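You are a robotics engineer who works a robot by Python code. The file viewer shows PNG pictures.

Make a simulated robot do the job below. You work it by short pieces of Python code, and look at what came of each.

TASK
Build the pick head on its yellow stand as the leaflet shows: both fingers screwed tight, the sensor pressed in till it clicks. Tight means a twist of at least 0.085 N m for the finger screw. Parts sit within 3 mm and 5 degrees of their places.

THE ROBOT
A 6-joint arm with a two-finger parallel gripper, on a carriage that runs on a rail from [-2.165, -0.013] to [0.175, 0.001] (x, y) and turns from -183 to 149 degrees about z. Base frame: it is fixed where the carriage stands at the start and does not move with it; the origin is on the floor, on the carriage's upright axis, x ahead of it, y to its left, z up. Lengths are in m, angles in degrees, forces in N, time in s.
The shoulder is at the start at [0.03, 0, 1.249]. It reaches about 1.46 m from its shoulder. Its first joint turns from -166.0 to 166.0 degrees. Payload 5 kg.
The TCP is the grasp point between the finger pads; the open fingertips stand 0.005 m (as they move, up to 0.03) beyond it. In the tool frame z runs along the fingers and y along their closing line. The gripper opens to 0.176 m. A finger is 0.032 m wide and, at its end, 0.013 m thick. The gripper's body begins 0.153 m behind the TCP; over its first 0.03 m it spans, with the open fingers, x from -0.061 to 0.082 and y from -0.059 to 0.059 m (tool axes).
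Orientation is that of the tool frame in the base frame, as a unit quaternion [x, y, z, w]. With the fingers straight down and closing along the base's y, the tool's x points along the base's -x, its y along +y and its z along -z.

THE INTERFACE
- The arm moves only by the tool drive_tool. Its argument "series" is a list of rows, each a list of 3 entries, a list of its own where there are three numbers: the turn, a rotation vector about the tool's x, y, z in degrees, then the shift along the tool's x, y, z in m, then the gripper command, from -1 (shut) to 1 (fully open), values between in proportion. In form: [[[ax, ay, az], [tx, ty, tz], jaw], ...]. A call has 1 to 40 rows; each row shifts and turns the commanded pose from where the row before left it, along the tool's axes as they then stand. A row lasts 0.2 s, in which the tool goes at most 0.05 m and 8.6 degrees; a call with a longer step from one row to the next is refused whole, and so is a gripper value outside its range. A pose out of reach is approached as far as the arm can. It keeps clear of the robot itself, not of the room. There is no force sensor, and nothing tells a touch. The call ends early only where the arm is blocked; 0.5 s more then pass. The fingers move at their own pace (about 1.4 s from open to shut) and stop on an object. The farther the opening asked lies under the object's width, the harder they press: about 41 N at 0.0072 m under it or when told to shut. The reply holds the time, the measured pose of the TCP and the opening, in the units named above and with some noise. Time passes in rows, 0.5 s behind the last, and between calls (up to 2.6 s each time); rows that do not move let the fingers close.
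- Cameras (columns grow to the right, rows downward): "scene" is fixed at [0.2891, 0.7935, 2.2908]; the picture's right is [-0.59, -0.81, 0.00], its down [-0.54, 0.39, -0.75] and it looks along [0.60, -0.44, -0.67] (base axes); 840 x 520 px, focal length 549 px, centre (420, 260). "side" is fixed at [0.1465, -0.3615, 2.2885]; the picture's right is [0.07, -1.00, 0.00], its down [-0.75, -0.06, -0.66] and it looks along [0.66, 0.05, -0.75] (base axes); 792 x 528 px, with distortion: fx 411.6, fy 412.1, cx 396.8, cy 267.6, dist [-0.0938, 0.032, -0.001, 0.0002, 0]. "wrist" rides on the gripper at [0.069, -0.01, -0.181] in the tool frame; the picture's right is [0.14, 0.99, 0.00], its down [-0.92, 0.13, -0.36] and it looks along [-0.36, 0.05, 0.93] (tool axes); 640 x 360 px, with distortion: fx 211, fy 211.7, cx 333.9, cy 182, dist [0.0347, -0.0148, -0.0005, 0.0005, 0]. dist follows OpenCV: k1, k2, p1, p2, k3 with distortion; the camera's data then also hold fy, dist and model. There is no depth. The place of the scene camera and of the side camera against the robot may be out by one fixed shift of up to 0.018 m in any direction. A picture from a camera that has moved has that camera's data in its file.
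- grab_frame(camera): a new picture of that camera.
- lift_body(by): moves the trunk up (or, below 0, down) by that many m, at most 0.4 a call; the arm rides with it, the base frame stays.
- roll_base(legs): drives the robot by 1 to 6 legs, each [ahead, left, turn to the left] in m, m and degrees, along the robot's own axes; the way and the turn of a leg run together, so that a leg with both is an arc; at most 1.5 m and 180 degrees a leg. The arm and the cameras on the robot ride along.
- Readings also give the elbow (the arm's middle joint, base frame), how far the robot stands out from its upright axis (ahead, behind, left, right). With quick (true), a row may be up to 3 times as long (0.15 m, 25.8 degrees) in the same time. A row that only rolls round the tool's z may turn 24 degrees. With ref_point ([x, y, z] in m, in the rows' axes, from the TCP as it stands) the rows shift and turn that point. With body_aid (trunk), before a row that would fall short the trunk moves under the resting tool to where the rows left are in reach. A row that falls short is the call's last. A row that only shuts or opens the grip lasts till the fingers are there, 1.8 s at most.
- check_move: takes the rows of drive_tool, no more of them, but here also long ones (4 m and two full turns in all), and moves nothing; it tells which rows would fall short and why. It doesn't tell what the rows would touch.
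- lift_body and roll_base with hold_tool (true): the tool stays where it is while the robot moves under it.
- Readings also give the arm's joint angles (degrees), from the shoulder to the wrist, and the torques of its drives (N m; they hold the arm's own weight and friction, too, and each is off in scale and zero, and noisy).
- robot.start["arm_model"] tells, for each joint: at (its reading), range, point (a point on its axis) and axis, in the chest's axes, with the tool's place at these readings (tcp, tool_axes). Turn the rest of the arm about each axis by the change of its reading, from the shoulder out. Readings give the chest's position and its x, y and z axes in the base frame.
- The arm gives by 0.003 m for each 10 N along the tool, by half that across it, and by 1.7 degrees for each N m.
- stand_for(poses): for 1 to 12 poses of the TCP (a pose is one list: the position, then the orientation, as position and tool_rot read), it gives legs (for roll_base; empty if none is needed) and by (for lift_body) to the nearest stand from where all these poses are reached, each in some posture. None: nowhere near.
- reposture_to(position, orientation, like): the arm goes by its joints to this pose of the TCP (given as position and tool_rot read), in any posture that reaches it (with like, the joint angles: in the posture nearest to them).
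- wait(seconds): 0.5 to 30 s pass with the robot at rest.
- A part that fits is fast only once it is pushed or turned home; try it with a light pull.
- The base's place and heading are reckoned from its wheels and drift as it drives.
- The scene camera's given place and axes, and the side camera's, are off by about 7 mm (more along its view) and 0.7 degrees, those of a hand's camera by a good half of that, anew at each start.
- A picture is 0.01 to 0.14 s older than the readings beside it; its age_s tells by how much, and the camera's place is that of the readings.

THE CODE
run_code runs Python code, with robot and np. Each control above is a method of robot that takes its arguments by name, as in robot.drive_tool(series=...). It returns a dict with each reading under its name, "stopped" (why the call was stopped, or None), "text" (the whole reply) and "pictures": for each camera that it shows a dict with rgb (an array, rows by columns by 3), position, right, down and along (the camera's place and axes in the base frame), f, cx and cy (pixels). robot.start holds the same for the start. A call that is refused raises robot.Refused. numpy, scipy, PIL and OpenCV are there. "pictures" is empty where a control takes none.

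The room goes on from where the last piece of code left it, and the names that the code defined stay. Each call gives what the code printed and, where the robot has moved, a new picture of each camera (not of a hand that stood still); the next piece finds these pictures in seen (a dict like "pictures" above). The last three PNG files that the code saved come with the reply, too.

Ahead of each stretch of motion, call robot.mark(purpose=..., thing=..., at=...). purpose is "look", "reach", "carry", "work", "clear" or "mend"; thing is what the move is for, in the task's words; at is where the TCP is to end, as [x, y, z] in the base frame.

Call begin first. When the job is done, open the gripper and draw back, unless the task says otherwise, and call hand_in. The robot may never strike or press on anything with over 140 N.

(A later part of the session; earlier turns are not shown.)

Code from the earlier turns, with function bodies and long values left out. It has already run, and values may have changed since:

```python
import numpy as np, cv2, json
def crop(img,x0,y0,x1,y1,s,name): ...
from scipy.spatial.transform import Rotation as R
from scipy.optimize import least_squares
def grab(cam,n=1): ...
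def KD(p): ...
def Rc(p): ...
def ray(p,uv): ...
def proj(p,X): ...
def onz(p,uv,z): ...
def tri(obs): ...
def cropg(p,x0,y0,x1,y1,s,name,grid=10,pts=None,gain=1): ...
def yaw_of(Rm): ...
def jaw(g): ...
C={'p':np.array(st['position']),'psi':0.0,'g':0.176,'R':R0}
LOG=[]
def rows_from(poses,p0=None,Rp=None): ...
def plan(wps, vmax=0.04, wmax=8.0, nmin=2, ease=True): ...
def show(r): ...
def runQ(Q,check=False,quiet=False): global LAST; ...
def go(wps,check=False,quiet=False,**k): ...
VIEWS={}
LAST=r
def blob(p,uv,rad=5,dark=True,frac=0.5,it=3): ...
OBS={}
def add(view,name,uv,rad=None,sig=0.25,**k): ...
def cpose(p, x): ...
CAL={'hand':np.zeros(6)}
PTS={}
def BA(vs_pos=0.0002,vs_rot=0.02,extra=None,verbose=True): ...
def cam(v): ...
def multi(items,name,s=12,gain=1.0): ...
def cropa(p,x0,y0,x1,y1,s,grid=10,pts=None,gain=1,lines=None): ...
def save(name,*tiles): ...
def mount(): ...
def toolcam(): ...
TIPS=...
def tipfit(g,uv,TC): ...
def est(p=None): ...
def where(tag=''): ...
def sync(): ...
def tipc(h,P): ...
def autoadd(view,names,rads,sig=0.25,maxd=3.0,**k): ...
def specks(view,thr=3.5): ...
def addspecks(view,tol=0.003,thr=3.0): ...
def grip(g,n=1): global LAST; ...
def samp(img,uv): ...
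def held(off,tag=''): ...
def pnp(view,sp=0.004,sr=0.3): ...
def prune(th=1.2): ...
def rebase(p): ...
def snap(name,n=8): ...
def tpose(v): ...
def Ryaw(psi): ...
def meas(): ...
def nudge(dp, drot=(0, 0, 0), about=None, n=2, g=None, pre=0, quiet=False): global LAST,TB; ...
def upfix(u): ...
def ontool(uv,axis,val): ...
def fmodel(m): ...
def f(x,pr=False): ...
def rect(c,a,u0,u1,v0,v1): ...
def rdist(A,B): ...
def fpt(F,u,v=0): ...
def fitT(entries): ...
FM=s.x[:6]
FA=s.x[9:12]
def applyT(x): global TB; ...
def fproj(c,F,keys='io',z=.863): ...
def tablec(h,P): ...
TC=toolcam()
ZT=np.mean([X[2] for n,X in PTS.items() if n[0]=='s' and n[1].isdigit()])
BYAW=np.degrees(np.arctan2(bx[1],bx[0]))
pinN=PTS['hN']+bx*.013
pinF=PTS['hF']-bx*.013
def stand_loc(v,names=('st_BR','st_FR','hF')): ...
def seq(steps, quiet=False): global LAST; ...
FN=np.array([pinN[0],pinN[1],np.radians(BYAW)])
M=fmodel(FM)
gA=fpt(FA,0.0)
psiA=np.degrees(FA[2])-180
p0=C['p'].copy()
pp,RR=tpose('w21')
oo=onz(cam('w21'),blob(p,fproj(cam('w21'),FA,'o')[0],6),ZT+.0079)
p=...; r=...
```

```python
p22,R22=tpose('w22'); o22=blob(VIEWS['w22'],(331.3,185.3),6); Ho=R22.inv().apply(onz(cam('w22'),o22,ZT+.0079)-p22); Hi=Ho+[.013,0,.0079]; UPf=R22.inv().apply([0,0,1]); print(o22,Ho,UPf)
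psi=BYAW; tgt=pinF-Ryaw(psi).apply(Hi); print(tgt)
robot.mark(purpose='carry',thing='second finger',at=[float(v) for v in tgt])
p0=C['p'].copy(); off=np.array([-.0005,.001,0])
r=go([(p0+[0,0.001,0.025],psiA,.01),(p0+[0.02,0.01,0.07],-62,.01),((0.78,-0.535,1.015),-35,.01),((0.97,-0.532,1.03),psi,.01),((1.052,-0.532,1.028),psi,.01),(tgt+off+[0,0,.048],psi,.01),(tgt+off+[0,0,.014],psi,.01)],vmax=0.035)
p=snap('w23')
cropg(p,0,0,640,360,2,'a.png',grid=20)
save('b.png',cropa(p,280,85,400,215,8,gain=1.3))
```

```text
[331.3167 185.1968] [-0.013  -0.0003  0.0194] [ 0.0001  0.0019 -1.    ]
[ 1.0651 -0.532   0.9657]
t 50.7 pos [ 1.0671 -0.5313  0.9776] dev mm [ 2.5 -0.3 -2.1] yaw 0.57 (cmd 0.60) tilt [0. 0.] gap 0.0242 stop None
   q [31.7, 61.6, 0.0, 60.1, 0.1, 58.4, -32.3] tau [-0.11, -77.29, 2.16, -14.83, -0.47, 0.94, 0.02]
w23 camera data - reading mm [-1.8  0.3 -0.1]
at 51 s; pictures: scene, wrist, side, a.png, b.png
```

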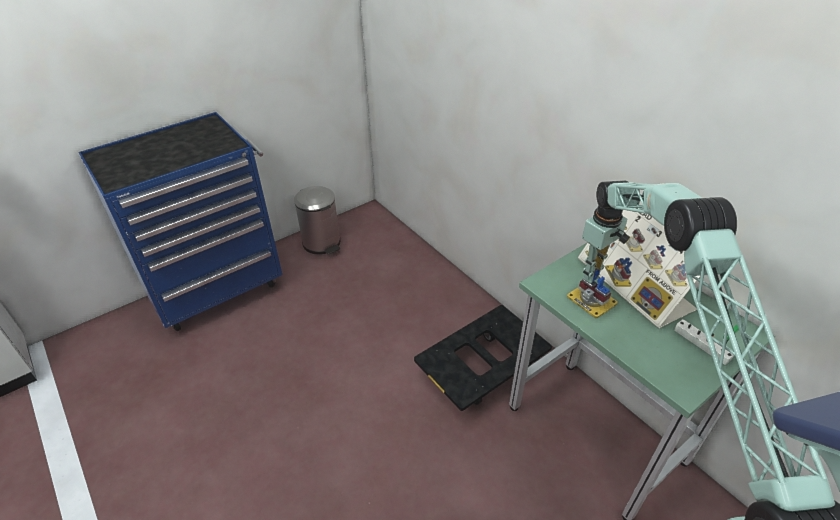

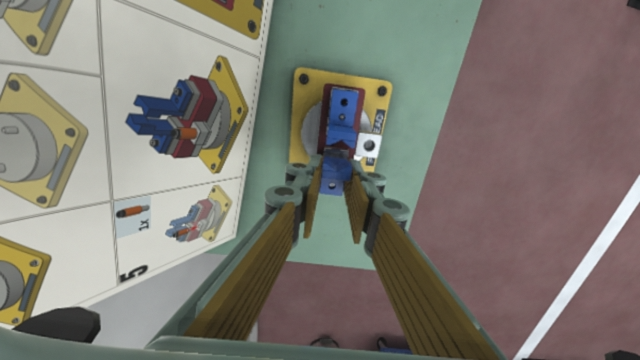

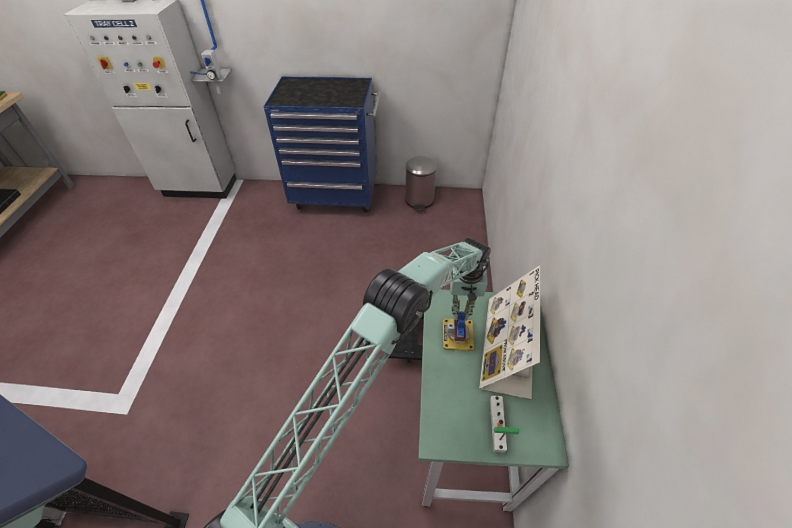

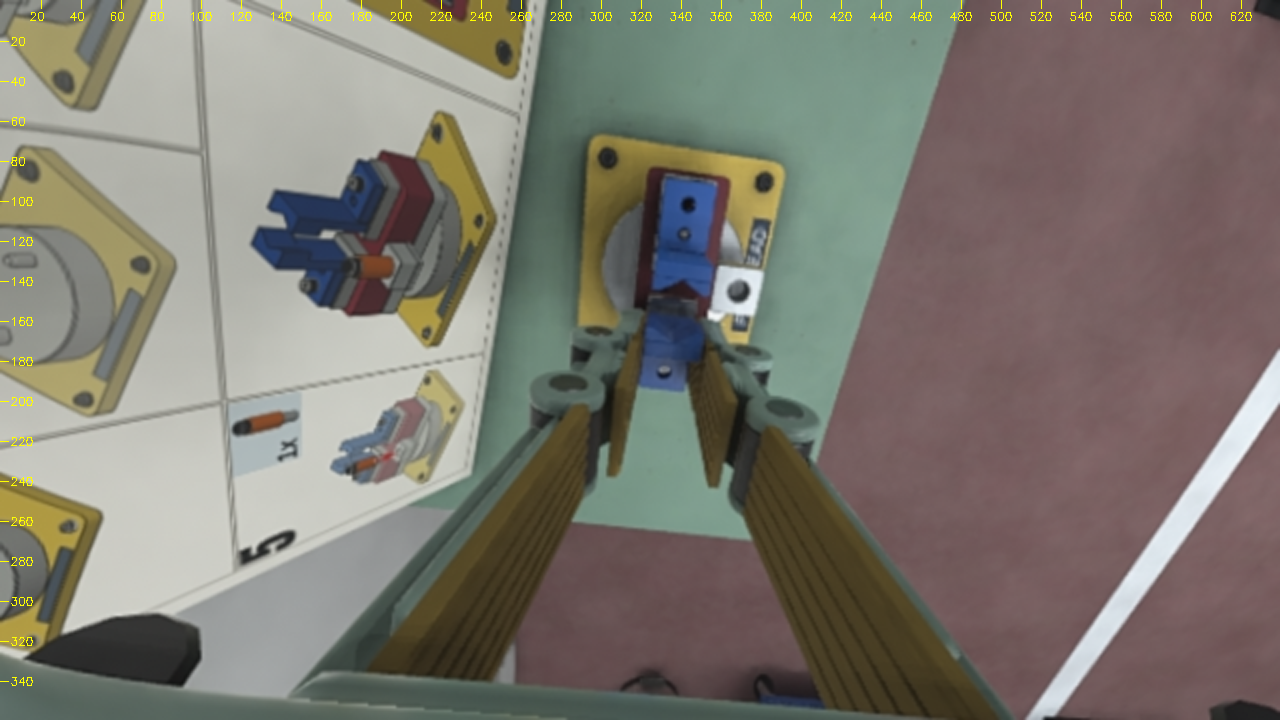

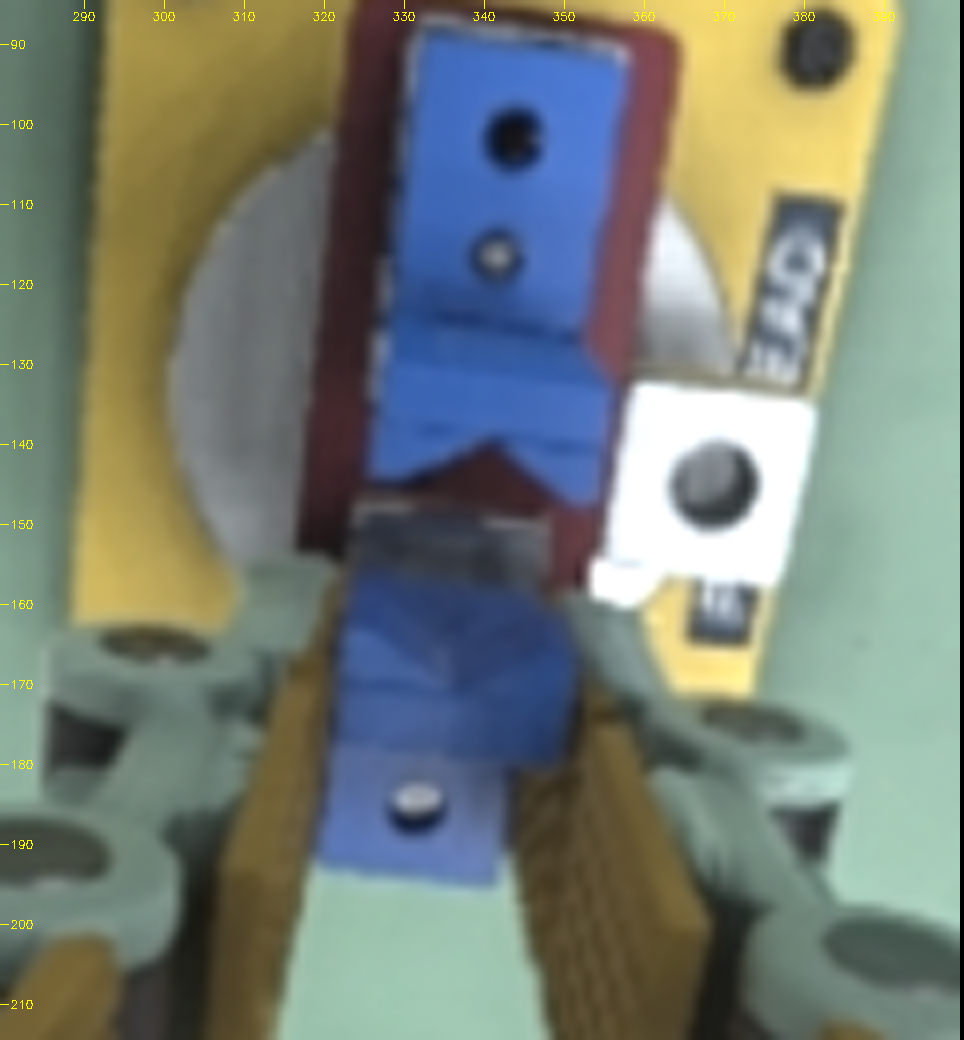

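```python
pp,RR=stand_loc('w23',('st_BR','st_FR','hS'))
c=cam('w23'); print('near finger hole',onz(c,blob(VIEWS['w23'],(343.8,101.8),7),PTS['hN'][2]+.0079),PTS['hN'],'pin',onz(c,blob(VIEWS['w23'],(341.6,116.6),3,dark=False),PTS['hN'][2]+.005),pinN)
e=pp+RR.apply(Hi)-pinF; print('hole - pin mm',e*1e3,'up',np.degrees(RR.apply(UPf)[:2]),yaw_of(RR))
r=nudge([-e[0]*.9,-e[1]*.9,0.0078-e[2]],about=Hi,n=3,pre=2)
p=snap('w24'); pp,RR=stand_loc('w24',('st_BR','st_FR','hS'))
e=pp+RR.apply(Hi)-pinF; print('hole - pin mm',e*1e3,'up',np.degrees(RR.apply(UPf)[:2]),yaw_of(RR))
```

```text
st_BR [302.4  75.8] [1.02 3.03]
st_FR [380.7  88.3] [0.78 2.41]
hS [367.7 142.7] [1.26 2.69]
w23 2 pts; shift (base) mm [-2.13 -1.23 -0.76] rot (base) deg [-0.05  0.06 -0.  ] rms 0.19
w23 9 specks 9 matched
w23 8 pts; shift (base) mm [-2.18 -1.32 -0.17] rot (base) deg [-0.05  0.07  0.01] rms 0.14
near finger hole [ 0.9983 -0.5326  0.9463] [ 0.9981 -0.533   0.9384] pin [ 1.0113 -0.5322  0.9434] [ 1.0111 -0.5328  0.9384]
hole - pin mm [-0.4531 -0.7148 11.598 ] up [0.0409 0.0548] 0.6037128215201136
t 51.4 pos [ 1.0651 -0.531   0.976 ] dev mm [ 0.1 -0.6  0.1] yaw 0.57 (cmd 0.60) tilt [0. 0.] gap 0.0242 stop None
   q [31.6, 61.7, 0.0, 60.0, 0.1, 58.4, -32.2] tau [0.66, -78.31, 1.35, -14.46, -0.56, 0.96, -0.06]
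w24 camera data - reading mm [ 0.5 -0.4 -1.3]
st_BR [301.9  77.7] [0.65 0.22]
st_FR [380.4  90.2] [ 0.88 -0.24]
hS [367.3 144.9] [1.27 0.01]
w24 3 pts; shift (base) mm [ 0.13 -0.8  -0.21] rot (base) deg [-0.04 -0.   -0.03] rms 0.19
w24 7 specks 6 matched
w24 8 pts; shift (base) mm [ 0.15 -0.73 -0.5 ] rot (base) deg [-0.04 -0.01 -0.04] rms 0.13
hole - pin mm [0.1226 0.114  9.7532] up [0.0548 0.1025] 0.5521714903571164
at 51 s; pictures: scene, wrist, side
```

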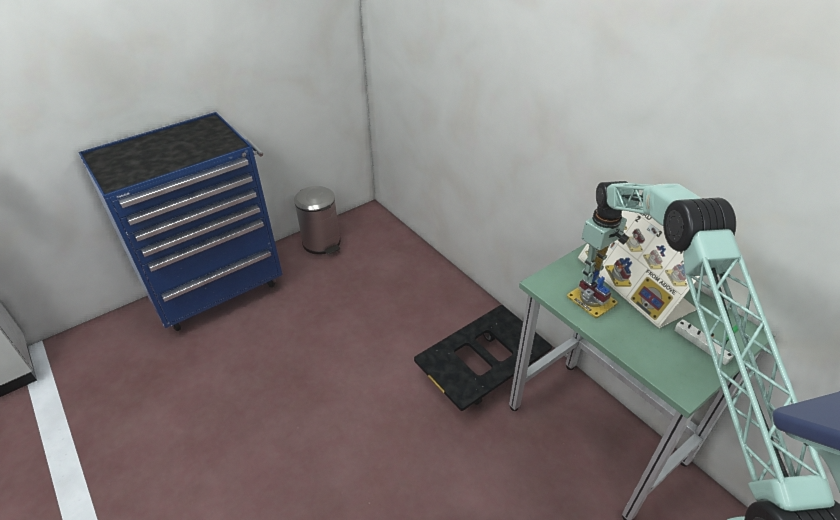

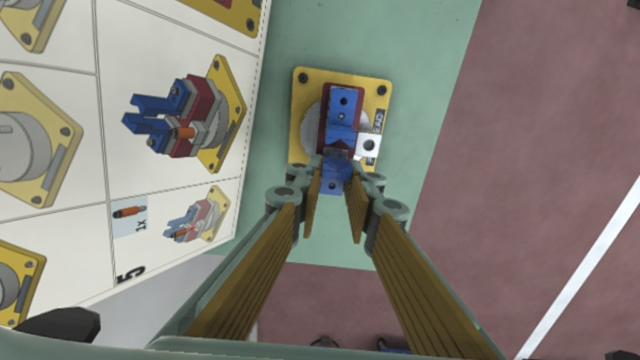

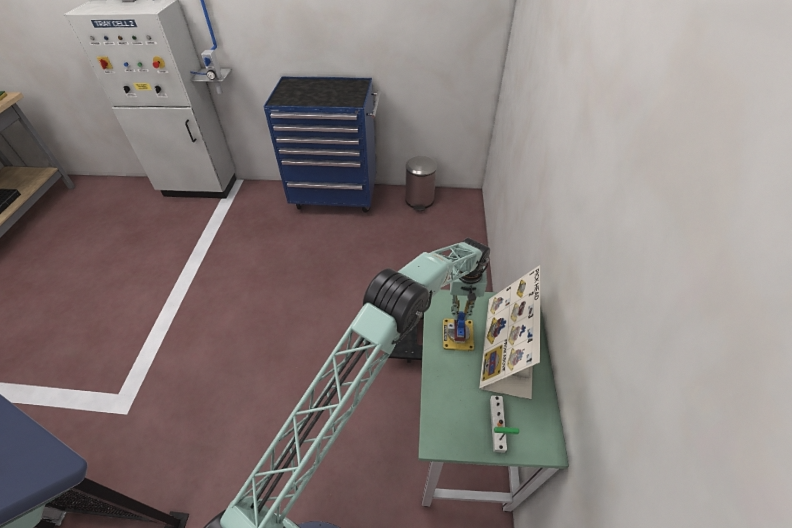

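```python
def stand_loc(v,names=('st_BR','st_FR','hS'),spk=True):
    rad={'hF':.005,'hN':.005,'hS':.010}
    for k in range(2):
        autoadd(v,list(names),[rad.get(n,.009) for n in names],maxd=4.5); pnp(v,.001,.06)
    if spk: addspecks(v,.0015,2.0); pnp(v,.001,.06)
    return tpose(v)
r=nudge([0,0,-0.0135],n=6)
p=snap('w25'); pp,RR=stand_loc('w25')
e=pp+RR.apply(Hi)-pinF; print('hole - pin mm',e*1e3,'up',np.degrees(RR.apply(UPf)[:2]),yaw_of(RR))
FF=np.array([pinF[0],pinF[1],np.radians(BYAW+180)])
save('b.png',cropa(p,300,85,390,215,8,gain=1.5,pts=np.vstack([fproj(cam('w25'),F,list(M),z=PTS['hN'][2]) for F in(FN,FF)])))
```

```text
t 52.8 pos [ 1.0649 -0.5315  0.967 ] dev mm [-0.1 -1.1  4.6] yaw 0.57 (cmd 0.60) tilt [-0.    0.11] gap 0.0242 stop None
   q [31.6, 62.3, 0.0, 59.9, 0.2, 57.9, -32.3] tau [-0.29, -67.4, 1.18, -11.72, -0.4, 0.62, 0.09]
w25 camera data - reading mm [-0.3  0.7 -1.3]
st_BR [301.2  77.1] [0.18 0.06]
st_FR [382.3  90.1] [ 0.51 -0.37]
hS [369.  146.9] [0.8  0.01]
w25 3 pts; shift (base) mm [ 0.18 -0.47 -0.61] rot (base) deg [ 0.   -0.   -0.03] rms 0.16
st_BR [301.5  77. ] [-0.17  0.19]
st_FR [382.9  89.9] [-0.04 -0.21]
hS [369.6 146.8] [0.2 0. ]
w25 3 pts; shift (base) mm [ 0.19 -0.46 -0.61] rot (base) deg [ 0.   -0.   -0.03] rms 0.16
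w25 7 specks 7 matched
w25 8 pts; shift (base) mm [ 0.17 -0.45 -0.5 ] rot (base) deg [-0.   -0.02 -0.03] rms 0.13
hole - pin mm [-0.0137  0.098   0.7693] up [ 0.0146 -0.0123] 0.571197418624206
at 53 s; pictures: scene, wrist, side, b.png
```

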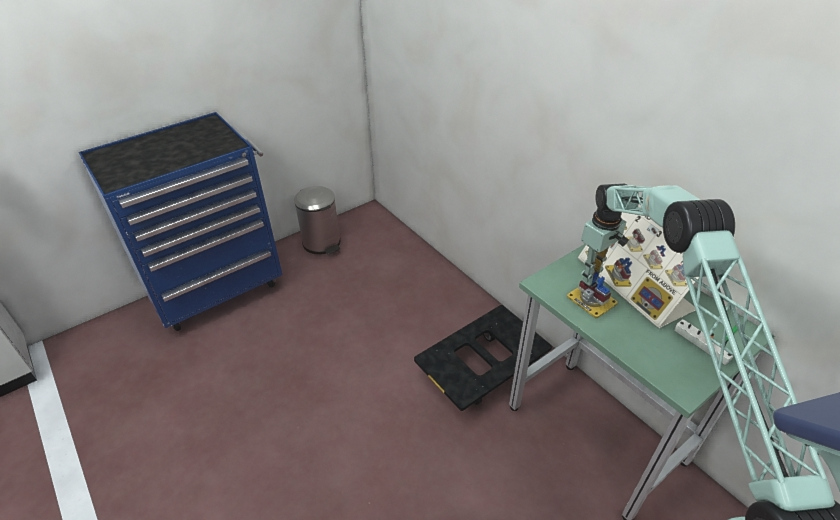

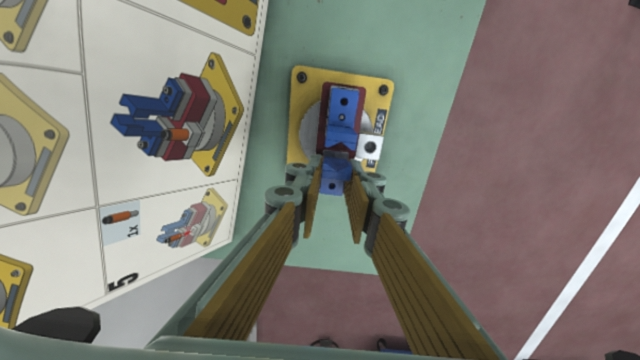

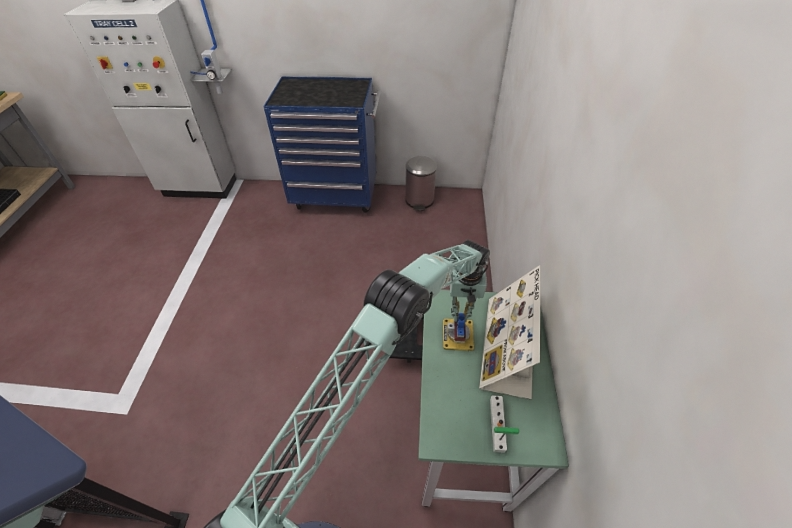

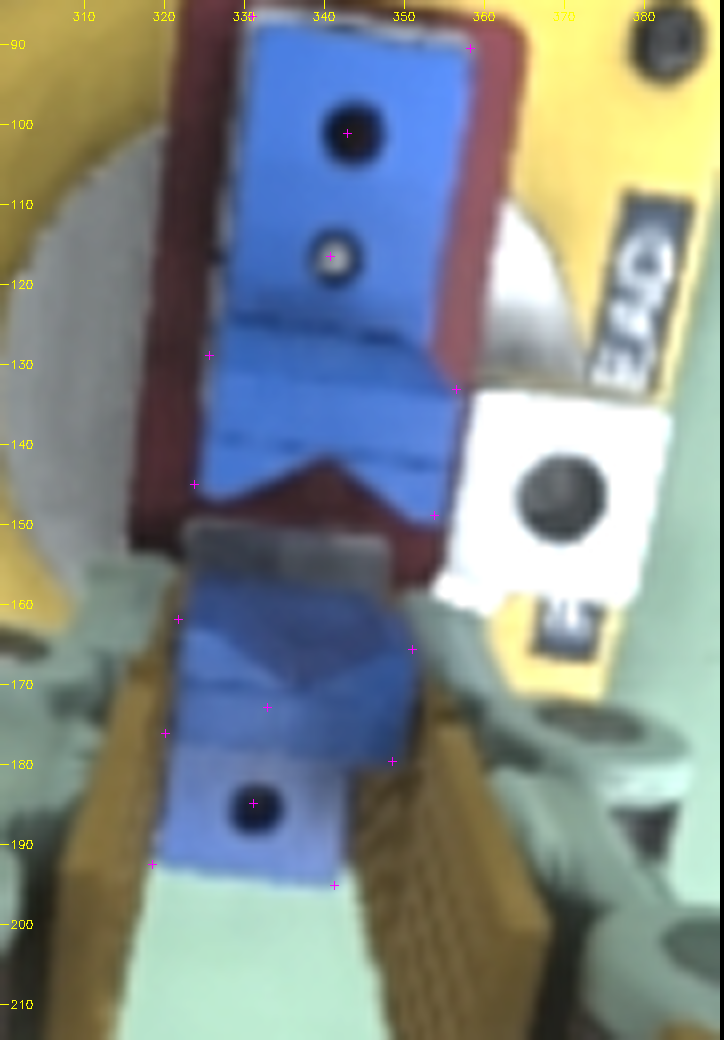

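```python
def tile(v,X,w=22,s=12,gain=1.2,pts=None,lines=None):
    u=proj(cam(v),np.array(X)); c=cam(v)
    return cropa(VIEWS[v],u[0]-w,u[1]-w,u[0]+w,u[1]+w,s,grid=5,gain=gain,pts=None if pts is None else proj(c,np.array(pts)),lines=None if lines is None else [proj(c,np.array(l)) for l in lines])
X=[.72,-.664,.899]
save('a.png',tile('w22',X,26,12),tile('w12',X,26,12))
save('b.png',tile('w6',X,28,11),tile('w10',X,28,11))
save('c.png',cropa(VIEWS['w13'],0,45,290,255,4))
```

```text
at 53 s; pictures: a.png, b.png, c.png
```

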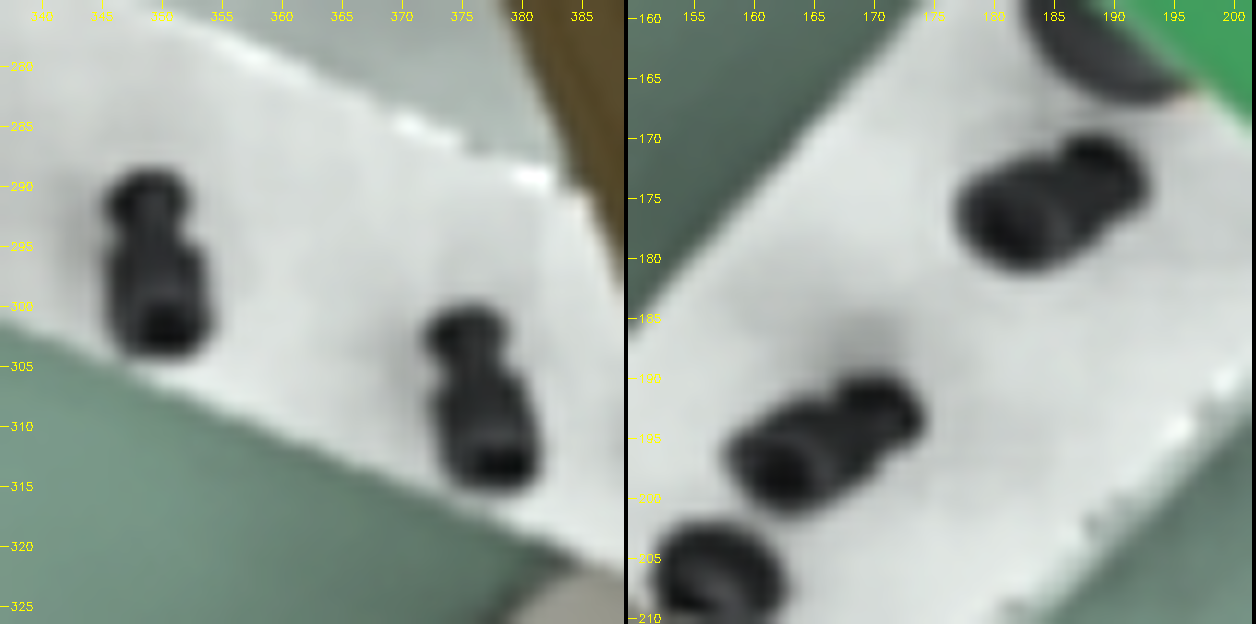

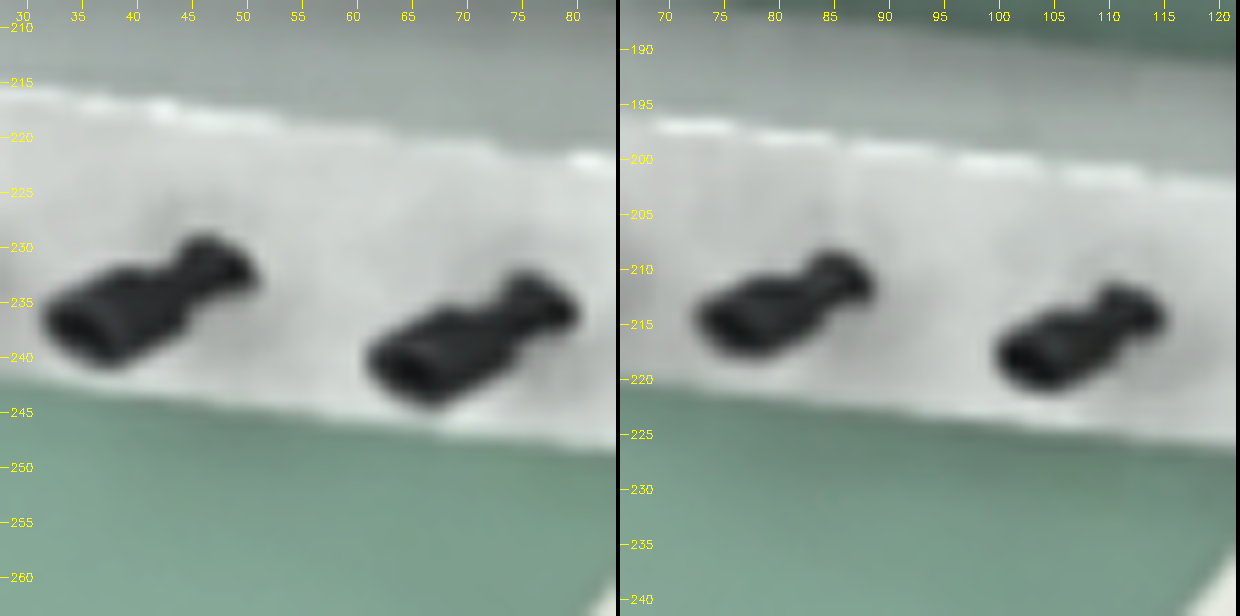

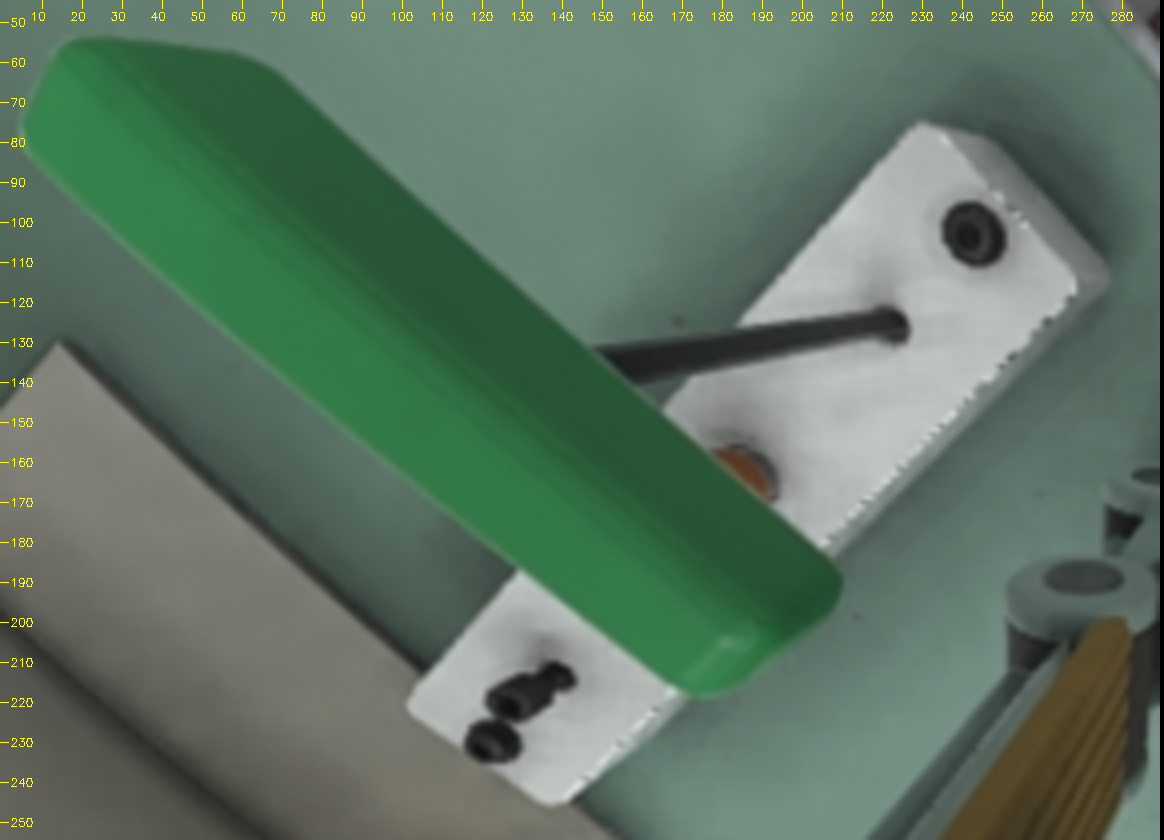

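```python
from scipy.spatial import ConvexHull
TH=np.linspace(0,2*np.pi,40,endpoint=False)
def circ(c,ax,r):
    ax=np.array(ax,float)/np.linalg.norm(ax); a=np.cross(ax,[0,1,0] if abs(ax[1])<.9 else [1,0,0]); a/=np.linalg.norm(a); b=np.cross(ax,a)
    return np.array(c)+r*(np.cos(TH)[:,None]*a+np.sin(TH)[:,None]*b)
def cyl(c0,c1,r): ax=np.array(c1)-np.array(c0); return np.vstack([circ(c0,ax,r),circ(c1,ax,r)])
def sdist(c,P,G):
    u=proj(c,P); h=ConvexHull(u); return (G@h.equations[:,:2].T+h.equations[:,2]).max(-1)
def hull(c,P):
    u=proj(c,P); v=ConvexHull(u).vertices; return u[np.r_[v,v[0]]]
from scipy.special import erf
def cover(c,solids,G,sig=0.75):
    d=np.min([sdist(c,P,G) for P in solids],0); return 0.5*(1-erf(d/sig/np.sqrt(2))),d
def patch(v,solids,m=3.0,mask=None):
    c=cam(v); u=proj(c,np.vstack(solids)); x0,y0=np.floor(u.min(0)-m-1).astype(int); x1,y1=np.ceil(u.max(0)+m+2).astype(int)
    x0=max(x0,0);y0=max(y0,0);x1=min(x1,640);y1=min(y1,360)
    Y,X=np.mgrid[y0:y1,x0:x1]; G=np.stack([X,Y],-1).reshape(-1,2).astype(float); I=VIEWS[v]['f32'][y0:y1,x0:x1].reshape(-1,3)
    d=cover(c,solids,G)[1]; k=d<m
    if mask is not None: k&=mask(G)
    return c,G[k],I[k]
def silres(c,G,I,solids):
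    a,_=cover(c,solids,G); g=I.mean(1); Gc=G-G.mean(0)
    A=np.c_[a,1-a,(1-a)*Gc[:,0],(1-a)*Gc[:,1]]; w=np.linalg.lstsq(A,g,rcond=None)[0]
    return (A@w-g)/max(abs(w[1]-w[0]),20)
def screwsol(x,k):
    top=np.array([x[6*0+0],0,0])
    rh,rs,rho,zt,zb,zr=x[:6]; hx,hy,tx,ty=x[6+4*k:10+4*k]
    P=lambda z:np.array([hx+(tx-hx)*(z-zr)/(zt-zr),hy+(ty-hy)*(z-zr)/(zt-zr),z])
    return [cyl(P(zb),P(zt),rh),cyl(P(zr),P(zb),rs),circ([hx,hy,zr],[0,0,1],rho)]
x0=np.array([.0042,.0025,.0034,.9055,.899,.893,.7375,-.664,.7375,-.664,.7026,-.664,.7026,-.664])
use=[('w22',0),('w22',1),('w6',0),('w6',1),('w10',0),('w10',1),('w5',0),('w5',1),('w20',0),('w20',1),('w11',0),('w11',1),('w12',1),('w1',1)]
for it in range(2):
    pt=[(patch(v,screwsol(x0,k),2.2),k) for v,k in use]
    s=least_squares(lambda x:np.concatenate([silres(*p_,screwsol(x,k)) for p_,k in pt]),x0,x_scale=1e-3,loss='soft_l1',f_scale=.1,diff_step=None,max_nfev=20); x0=s.x
print(np.round(x0*1e3,2),np.sqrt((s.fun**2).mean())); SX=x0
def ov(v,sol,X,w=22,s=12,gain=1.2):
    c=cam(v); u=proj(c,np.array(X)); return cropa(VIEWS[v],u[0]-w,u[1]-w,u[0]+w,u[1]+w,s,grid=5,gain=gain,lines=[hull(c,P) for P in sol])
save('a.png',*[ov(v,screwsol(SX,0)+screwsol(SX,1),X,26,8) for v in('w22','w12','w6')])
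```

```text
[   4.5     3.09    4.    905.81  899.85  893.39  738.05 -664.19  737.99
 -664.05  702.9  -664.4   703.05 -664.09] 0.07467344535370105
at 53 s; pictures: a.png
```

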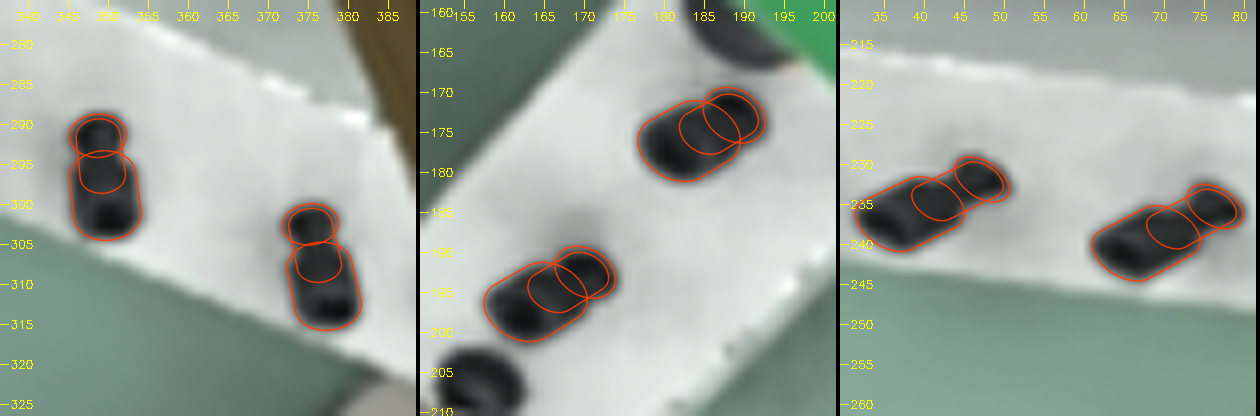

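```python
def disc(v,uv,ax=16,ay=9):
    f=VIEWS[v]['f32']; u0,v0=uv
    return None
KN={'w0':(.1759,(92,192),(560,246)),'w1':(.1655,(113,189.5),(543,238.7)),'w2':(.1502,(143,187),(520,231)),'w3':(.1321,(171,185.5),(493,224)),'w5':(.1099,(199.5,184.5),(469,217)),'w11':(.0422,(267.3,188.3),(406.8,205.4)),'w12':(.0383,(270.6,188.8),(404,205)),'w15':(.024,(283.7,191.3),(393,203.7))}
tl=[]
for v,(g,a,b) in KN.items(): tl.append(np.vstack([cropa(VIEWS[v],u[0]-22,u[1]-12,u[0]+22,u[1]+12,4,grid=0,pts=u,gain=1.4)[:96,:176] for u in(a,b)]))
save('a.png',*tl)
def f(x):
    xk,dy,L,y0,z0=x; res=[]
    for v,(g,a,b) in KN.items():
        y=g/2+dy; z=z0+np.sqrt(L*L-(y-y0)**2)
        res.append((proj(TC,np.array([[xk,-y,z],[xk,y,z]]))-[a,b]).ravel())
    return np.concatenate(res)
s=least_squares(f,[.018,.016,.1,.038,-.173],x_scale=1e-3,loss='soft_l1'); print(np.round(s.x*1e3,1),np.round(s.fun.reshape(-1,4),1)); KX=s.x
def kz(g): xk,dy,L,y0,z0=KX; return z0+np.sqrt(L*L-(g/2+dy-y0)**2)
for g,uv in TIPS.items(): tipfit(g,np.array(uv),TC); print(kz(g))
print([(g,round((kz(g)-kz(.1655))*1e3+3.2,1)) for g in(.0,.0085,.014,.02,.024,.038,.06,.11)])
cS=cam('S'); cD=cam('D')
print('leaflet top right',tri([(cS,(714.3,257)),(cD,(539.8,362.8))]),'bottom right',tri([(cS,(659,327.3)),(cD,(479,387.5)),(cam('w12'),(190,243.5)),(cam('w2'),(309.5,16.5))]),'top left',tri([(cS,(621.3,192)),(cD,(539.8,264.8))]),'bottom left',tri([(cS,(577.5,257.3)),(cD,(488.4,298.7))]))
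```

```text
[  17.1   18.7   93.    43.8 -164. ] [[-1.1  0.2  0.1 -0.4]
 [ 0.5  0.  -1.6  0.1]
 [-1.2 -0.1 -2.3 -0.3]
 [-1.2 -0.3  0.9 -0.6]
 [-0.9 -0.1 -0.3 -0.4]
 [-0.1  0.3 -0.3 -0.1]
 [ 0.1  0.3 -0.8  0. ]
 [-0.3 -0.1 -1.6  0.4]]
0.1759 [ 0.34  0.01 -1.19 15.76] [ 0.1 -0.1 -0.1 -0.1 -0.1  0.   0.1  0.1]
-0.09533053048506825
0.1655 [ 0.33 -0.02  3.12 16.06] [ 0.   0.  -0.  -0.1  0.1  0.  -0.1  0. ]
-0.09091398277355274
0.1502 [ 0.48 -0.09  8.67 16.03] [-0.   0.2 -0.   0.1 -0.  -0.3  0.1 -0.1]
-0.08548735113005933
[(0.0, np.float64(19.7)), (0.0085, np.float64(20.8)), (0.014, np.float64(21.4)), (0.02, np.float64(21.9)), (0.024, np.float64(22.2)), (0.038, np.float64(23.0)), (0.06, np.float64(23.0)), (0.11, np.float64(18.2))]
leaflet top right (array([ 0.7874, -0.7598,  1.123 ]), [array([0.2, 0.3]), array([ 0. , -0.3])]) bottom right (array([ 0.8079, -0.6068,  0.8699]), [array([-0.6, -0.2]), array([0.1, 0.6]), array([-0.4,  0.9]), array([ 0.5, -0.9])]) top left (array([ 1.2029, -0.8196,  1.1264]), [array([0. , 0.1]), array([ 0. , -0.1])]) bottom left (array([ 1.2221, -0.6672,  0.8703]), [array([-0.1, -0.1]), array([-0. ,  0.1])])
at 53 s; pictures: a.png
```

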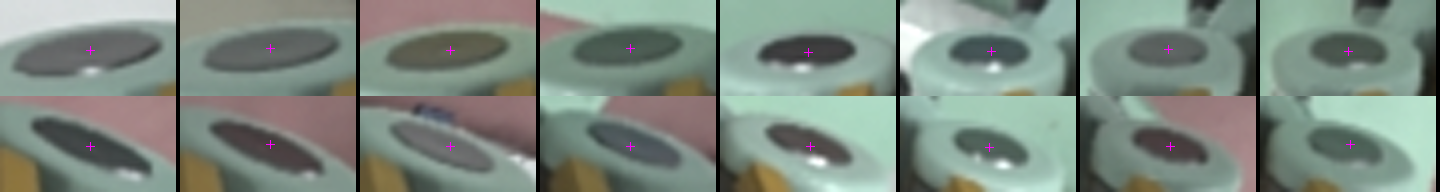

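```python
def tipz(g): return kz(g)-kz(.1655)+.0032
robot.mark(purpose='clear',thing='second finger',at=[1.06,-0.531,1.02])
r=seq([([0,0,.004],0,.01),([0,0,0],0,.038),([0,0,.004],0,.038),([0,0,.016],0,.038),([0,0,.02],0,.038),([-.002,0,.013],0,.038)])
p=snap('w26'); pp,RR=stand_loc('w26')
c=cam('w26'); save('b.png',cropa(p,300,70,390,200,8,gain=1.5,pts=np.vstack([fproj(c,F,list(M),z=PTS['hN'][2]) for F in(FN,FF)])))
S2xy=SX[12:14]; S1xy=SX[8:10]
robot.mark(purpose='reach',thing='first finger screw',at=[float(S2xy[0]+.004),float(S2xy[1]),0.9193])
r=go([((1.03,-0.533,1.025),0,.036),((0.76,-0.56,1.015),0,.02),((0.712,-0.64,0.985),0,.02),((S2xy[0]+.004,S2xy[1],0.965),0,.02),((S2xy[0]+.004,S2xy[1],0.945),0,.02)])
p=snap('w27')
save('a.png',cropa(p,290,70,390,230,7,gain=1.2))
```

```text
t 54.7 pos [ 1.0643 -0.5308  1.0193] dev mm [ 1.3 -0.4 -0.1] yaw 0.57 (cmd 0.60) tilt [-0.23 -0.34] gap 0.0377 stop None
   q [31.5, 59.4, 0.0, 59.6, -0.4, 60.9, -31.8] tau [0.48, -77.74, 1.35, -14.51, -0.55, 0.89, 0.05]
w26 camera data - reading mm [ 0.3  2.1 -0.6]
st_BR [306.3  81.8] [0.19 0.22]
st_FR [373.9  92.5] [ 0.3  -0.02]
hS [362. 139.] [0.49 0.2 ]
w26 3 pts; shift (base) mm [-0.09 -0.41 -0.32] rot (base) deg [-0.    0.   -0.01] rms 0.09
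st_BR [306.6  81.9] [-0.06  0.09]
st_FR [374.3  92.6] [-0.04 -0.13]
hS [362.4 139.1] [0.15 0.04]
w26 3 pts; shift (base) mm [-0.08 -0.42 -0.29] rot (base) deg [-0.    0.   -0.01] rms 0.1
w26 11 specks 11 matched
w26 12 pts; shift (base) mm [-0.1  -0.34 -0.58] rot (base) deg [-0.01 -0.02 -0.02] rms 0.14
t 58.0 pos [ 0.7068 -0.6631  0.9437] dev mm [-0.2  1.  -1.3] yaw -0.11 (cmd 0.00) tilt [-0.11 -0.11] gap 0.0198 stop None
   q [52.6, 49.9, 0.0, 94.6, -0.4, 35.5, -52.2] tau [-0.74, -64.89, 2.82, -9.68, -0.54, 0.92, 0.01]
w27 camera data - reading mm [-0.5  1.9  0.3]
at 58 s; pictures: scene, wrist, side, b.png, a.png
```

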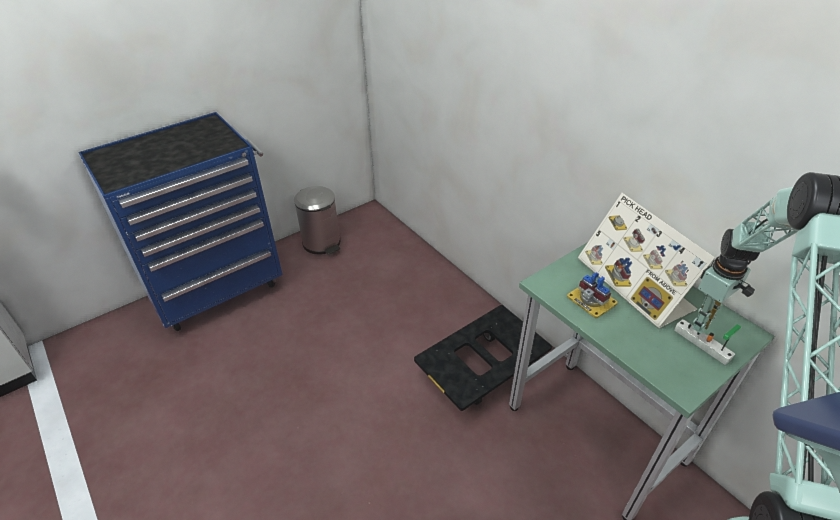

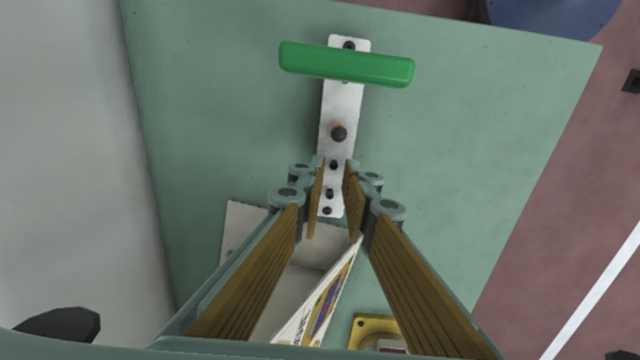

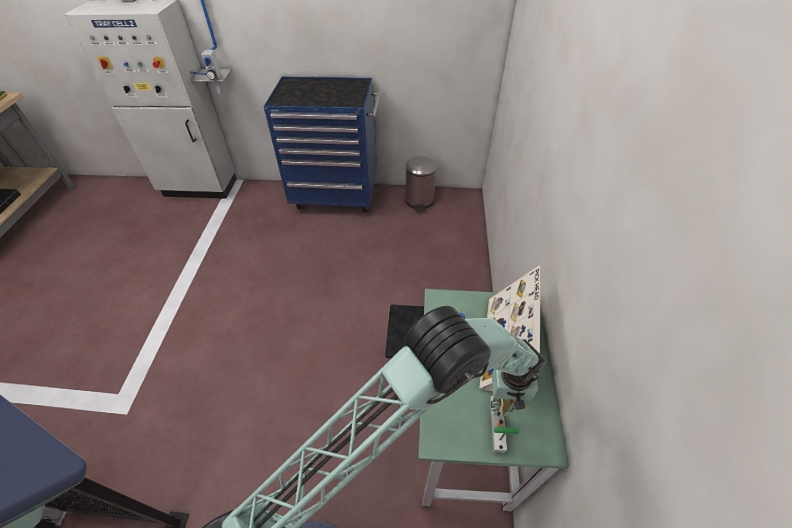

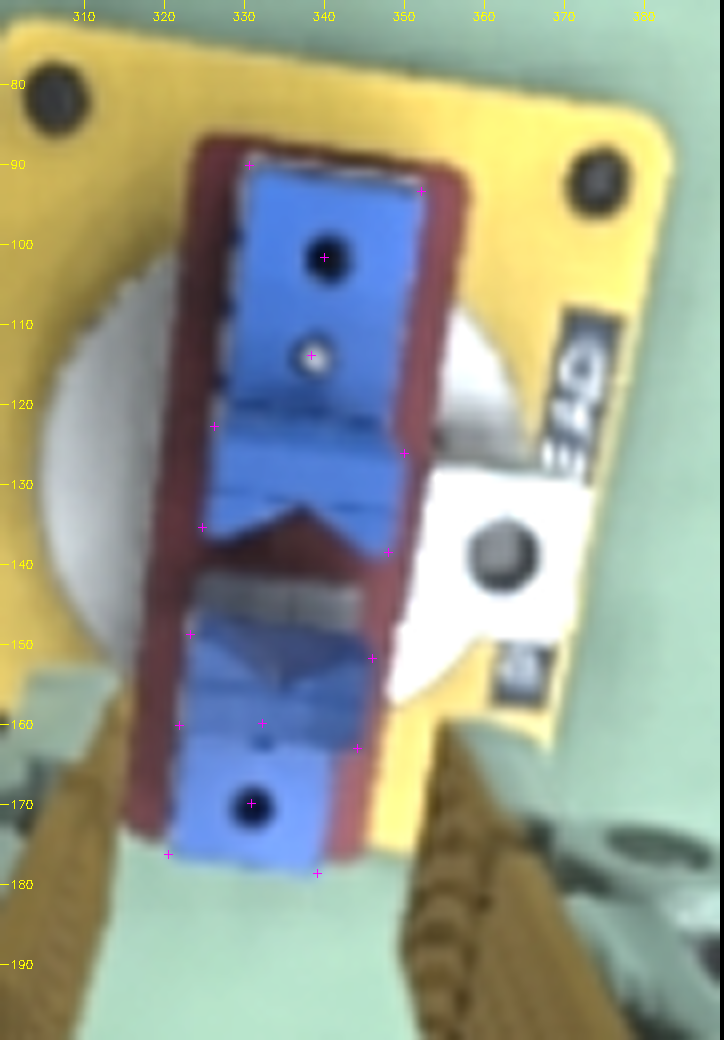

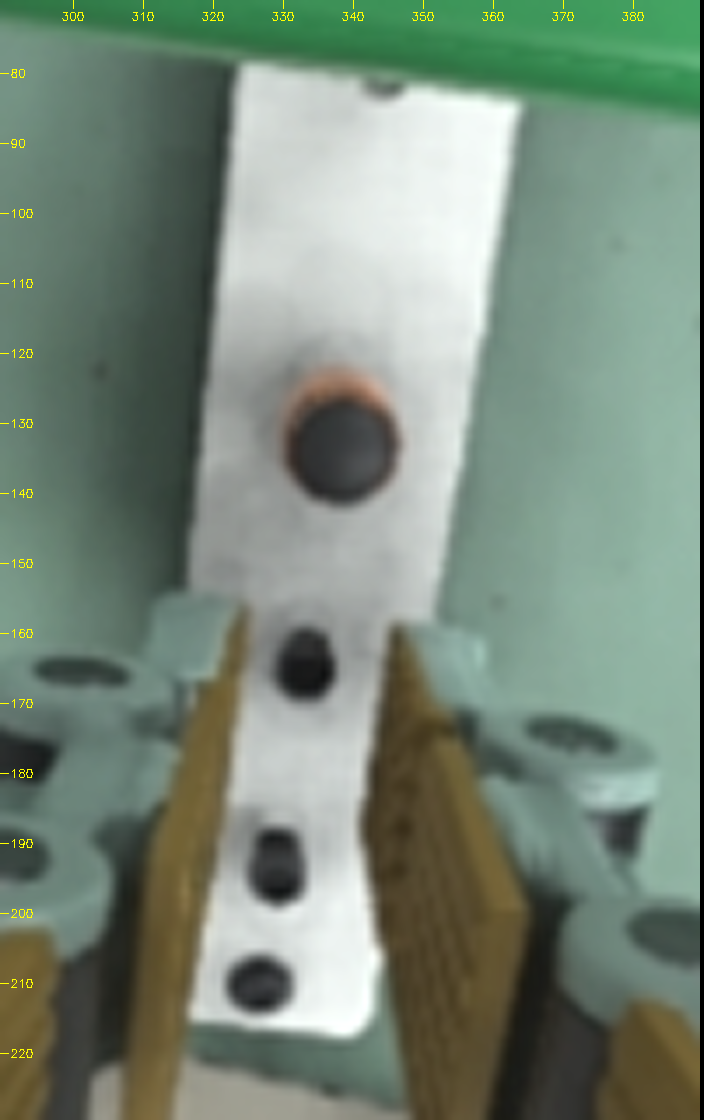

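```python
def rack_loc(v,screws=(0,1),bolts=('rack_f',),m=2.0,spk=True):
    if bolts: autoadd(v,list(bolts),[.0085]*len(bolts)); pnp(v,.001,.06)
    if spk: addspecks(v,.0015,2.0); 
    names=[n for (vv,n) in OBS if vv==v and n in PTS]
    P=np.array([PTS[n] for n in names]).reshape(-1,3); U=np.array([OBS[(v,n)][0] for n in names]).reshape(-1,2)
    for it in range(2):
        pts=[(patch(v,screwsol(SX,k),m),screwsol(SX,k)) for k in screws]
        def f(x):
            c=cpose(cpose(VIEWS[v],x),CAL['hand'])
            return np.concatenate([((proj(c,P)-U)/.3).ravel() if len(P) else [],x[:3]/.001,x[3:]/np.radians(.06)]+[silres(c,G,I,sol)/.2 for (_,G,I),sol in pts])
        s=least_squares(f,CAL[v],x_scale=1e-3,loss='soft_l1',f_scale=2); CAL[v]=s.x
    print(v,len(names),'shift',np.round(Rc(VIEWS[v])@s.x[:3]*1e3,2)); return tpose(v)
pp,RR=rack_loc('w27'); top2=np.r_[S2xy,SX[3]]
print('screw top in tool',RR.inv().apply(top2-pp)*1e3, 'tcp',pp)
tg=np.r_[S2xy[0]+.004,S2xy[1],.9193]
r=nudge(tg-pp,n=5,pre=2)
p=snap('w28'); pp,RR=rack_loc('w28')
print('screw top in tool',RR.inv().apply(top2-pp)*1e3, 'tcp',pp)
save('a.png',ov('w27',screwsol(SX,0)+screwsol(SX,1),[.72,-.664,.9],36,8),ov('w28',screwsol(SX,0)+screwsol(SX,1),[.72,-.664,.9],36,8))
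```

```text
rack_f [326.6 209.1] [-0.13  1.11]
w27 1 pts; shift (base) mm [-1.04 -0.   -0.55] rot (base) deg [-0.    0.02  0.  ] rms 0.06
w27 35 specks 26 matched
w27 20 shift [-1.83 -0.75  0.38]
screw top in tool [ 1.8748 -0.2584 38.3143] tcp [ 0.705  -0.6638  0.9441]
t 59.4 pos [ 0.709  -0.6655  0.9197] dev mm [-0.1 -1.1 -0.5] yaw -0.00 (cmd 0.00) tilt [-0.11 -0.23] gap 0.0198 stop None
   q [52.5, 51.8, 0.0, 94.1, -0.4, 34.1, -52.1] tau [0.34, -67.26, 1.96, -9.57, -0.35, 0.85, -0.1]
w28 camera data - reading mm [-0.5  0.   0.9]
rack_f [328.4 217.9] [-0.01  1.  ]
w28 1 pts; shift (base) mm [-0.84 -0.11 -0.49] rot (base) deg [-0.    0.01 -0.  ] rms 0.04
w28 39 specks 35 matched
w28 21 shift [-1.12 -0.55 -0.67]
screw top in tool [ 4.9433  1.924  13.2901] tcp [ 0.708  -0.666   0.9191]
at 59 s; pictures: scene, wrist, side, a.png
```

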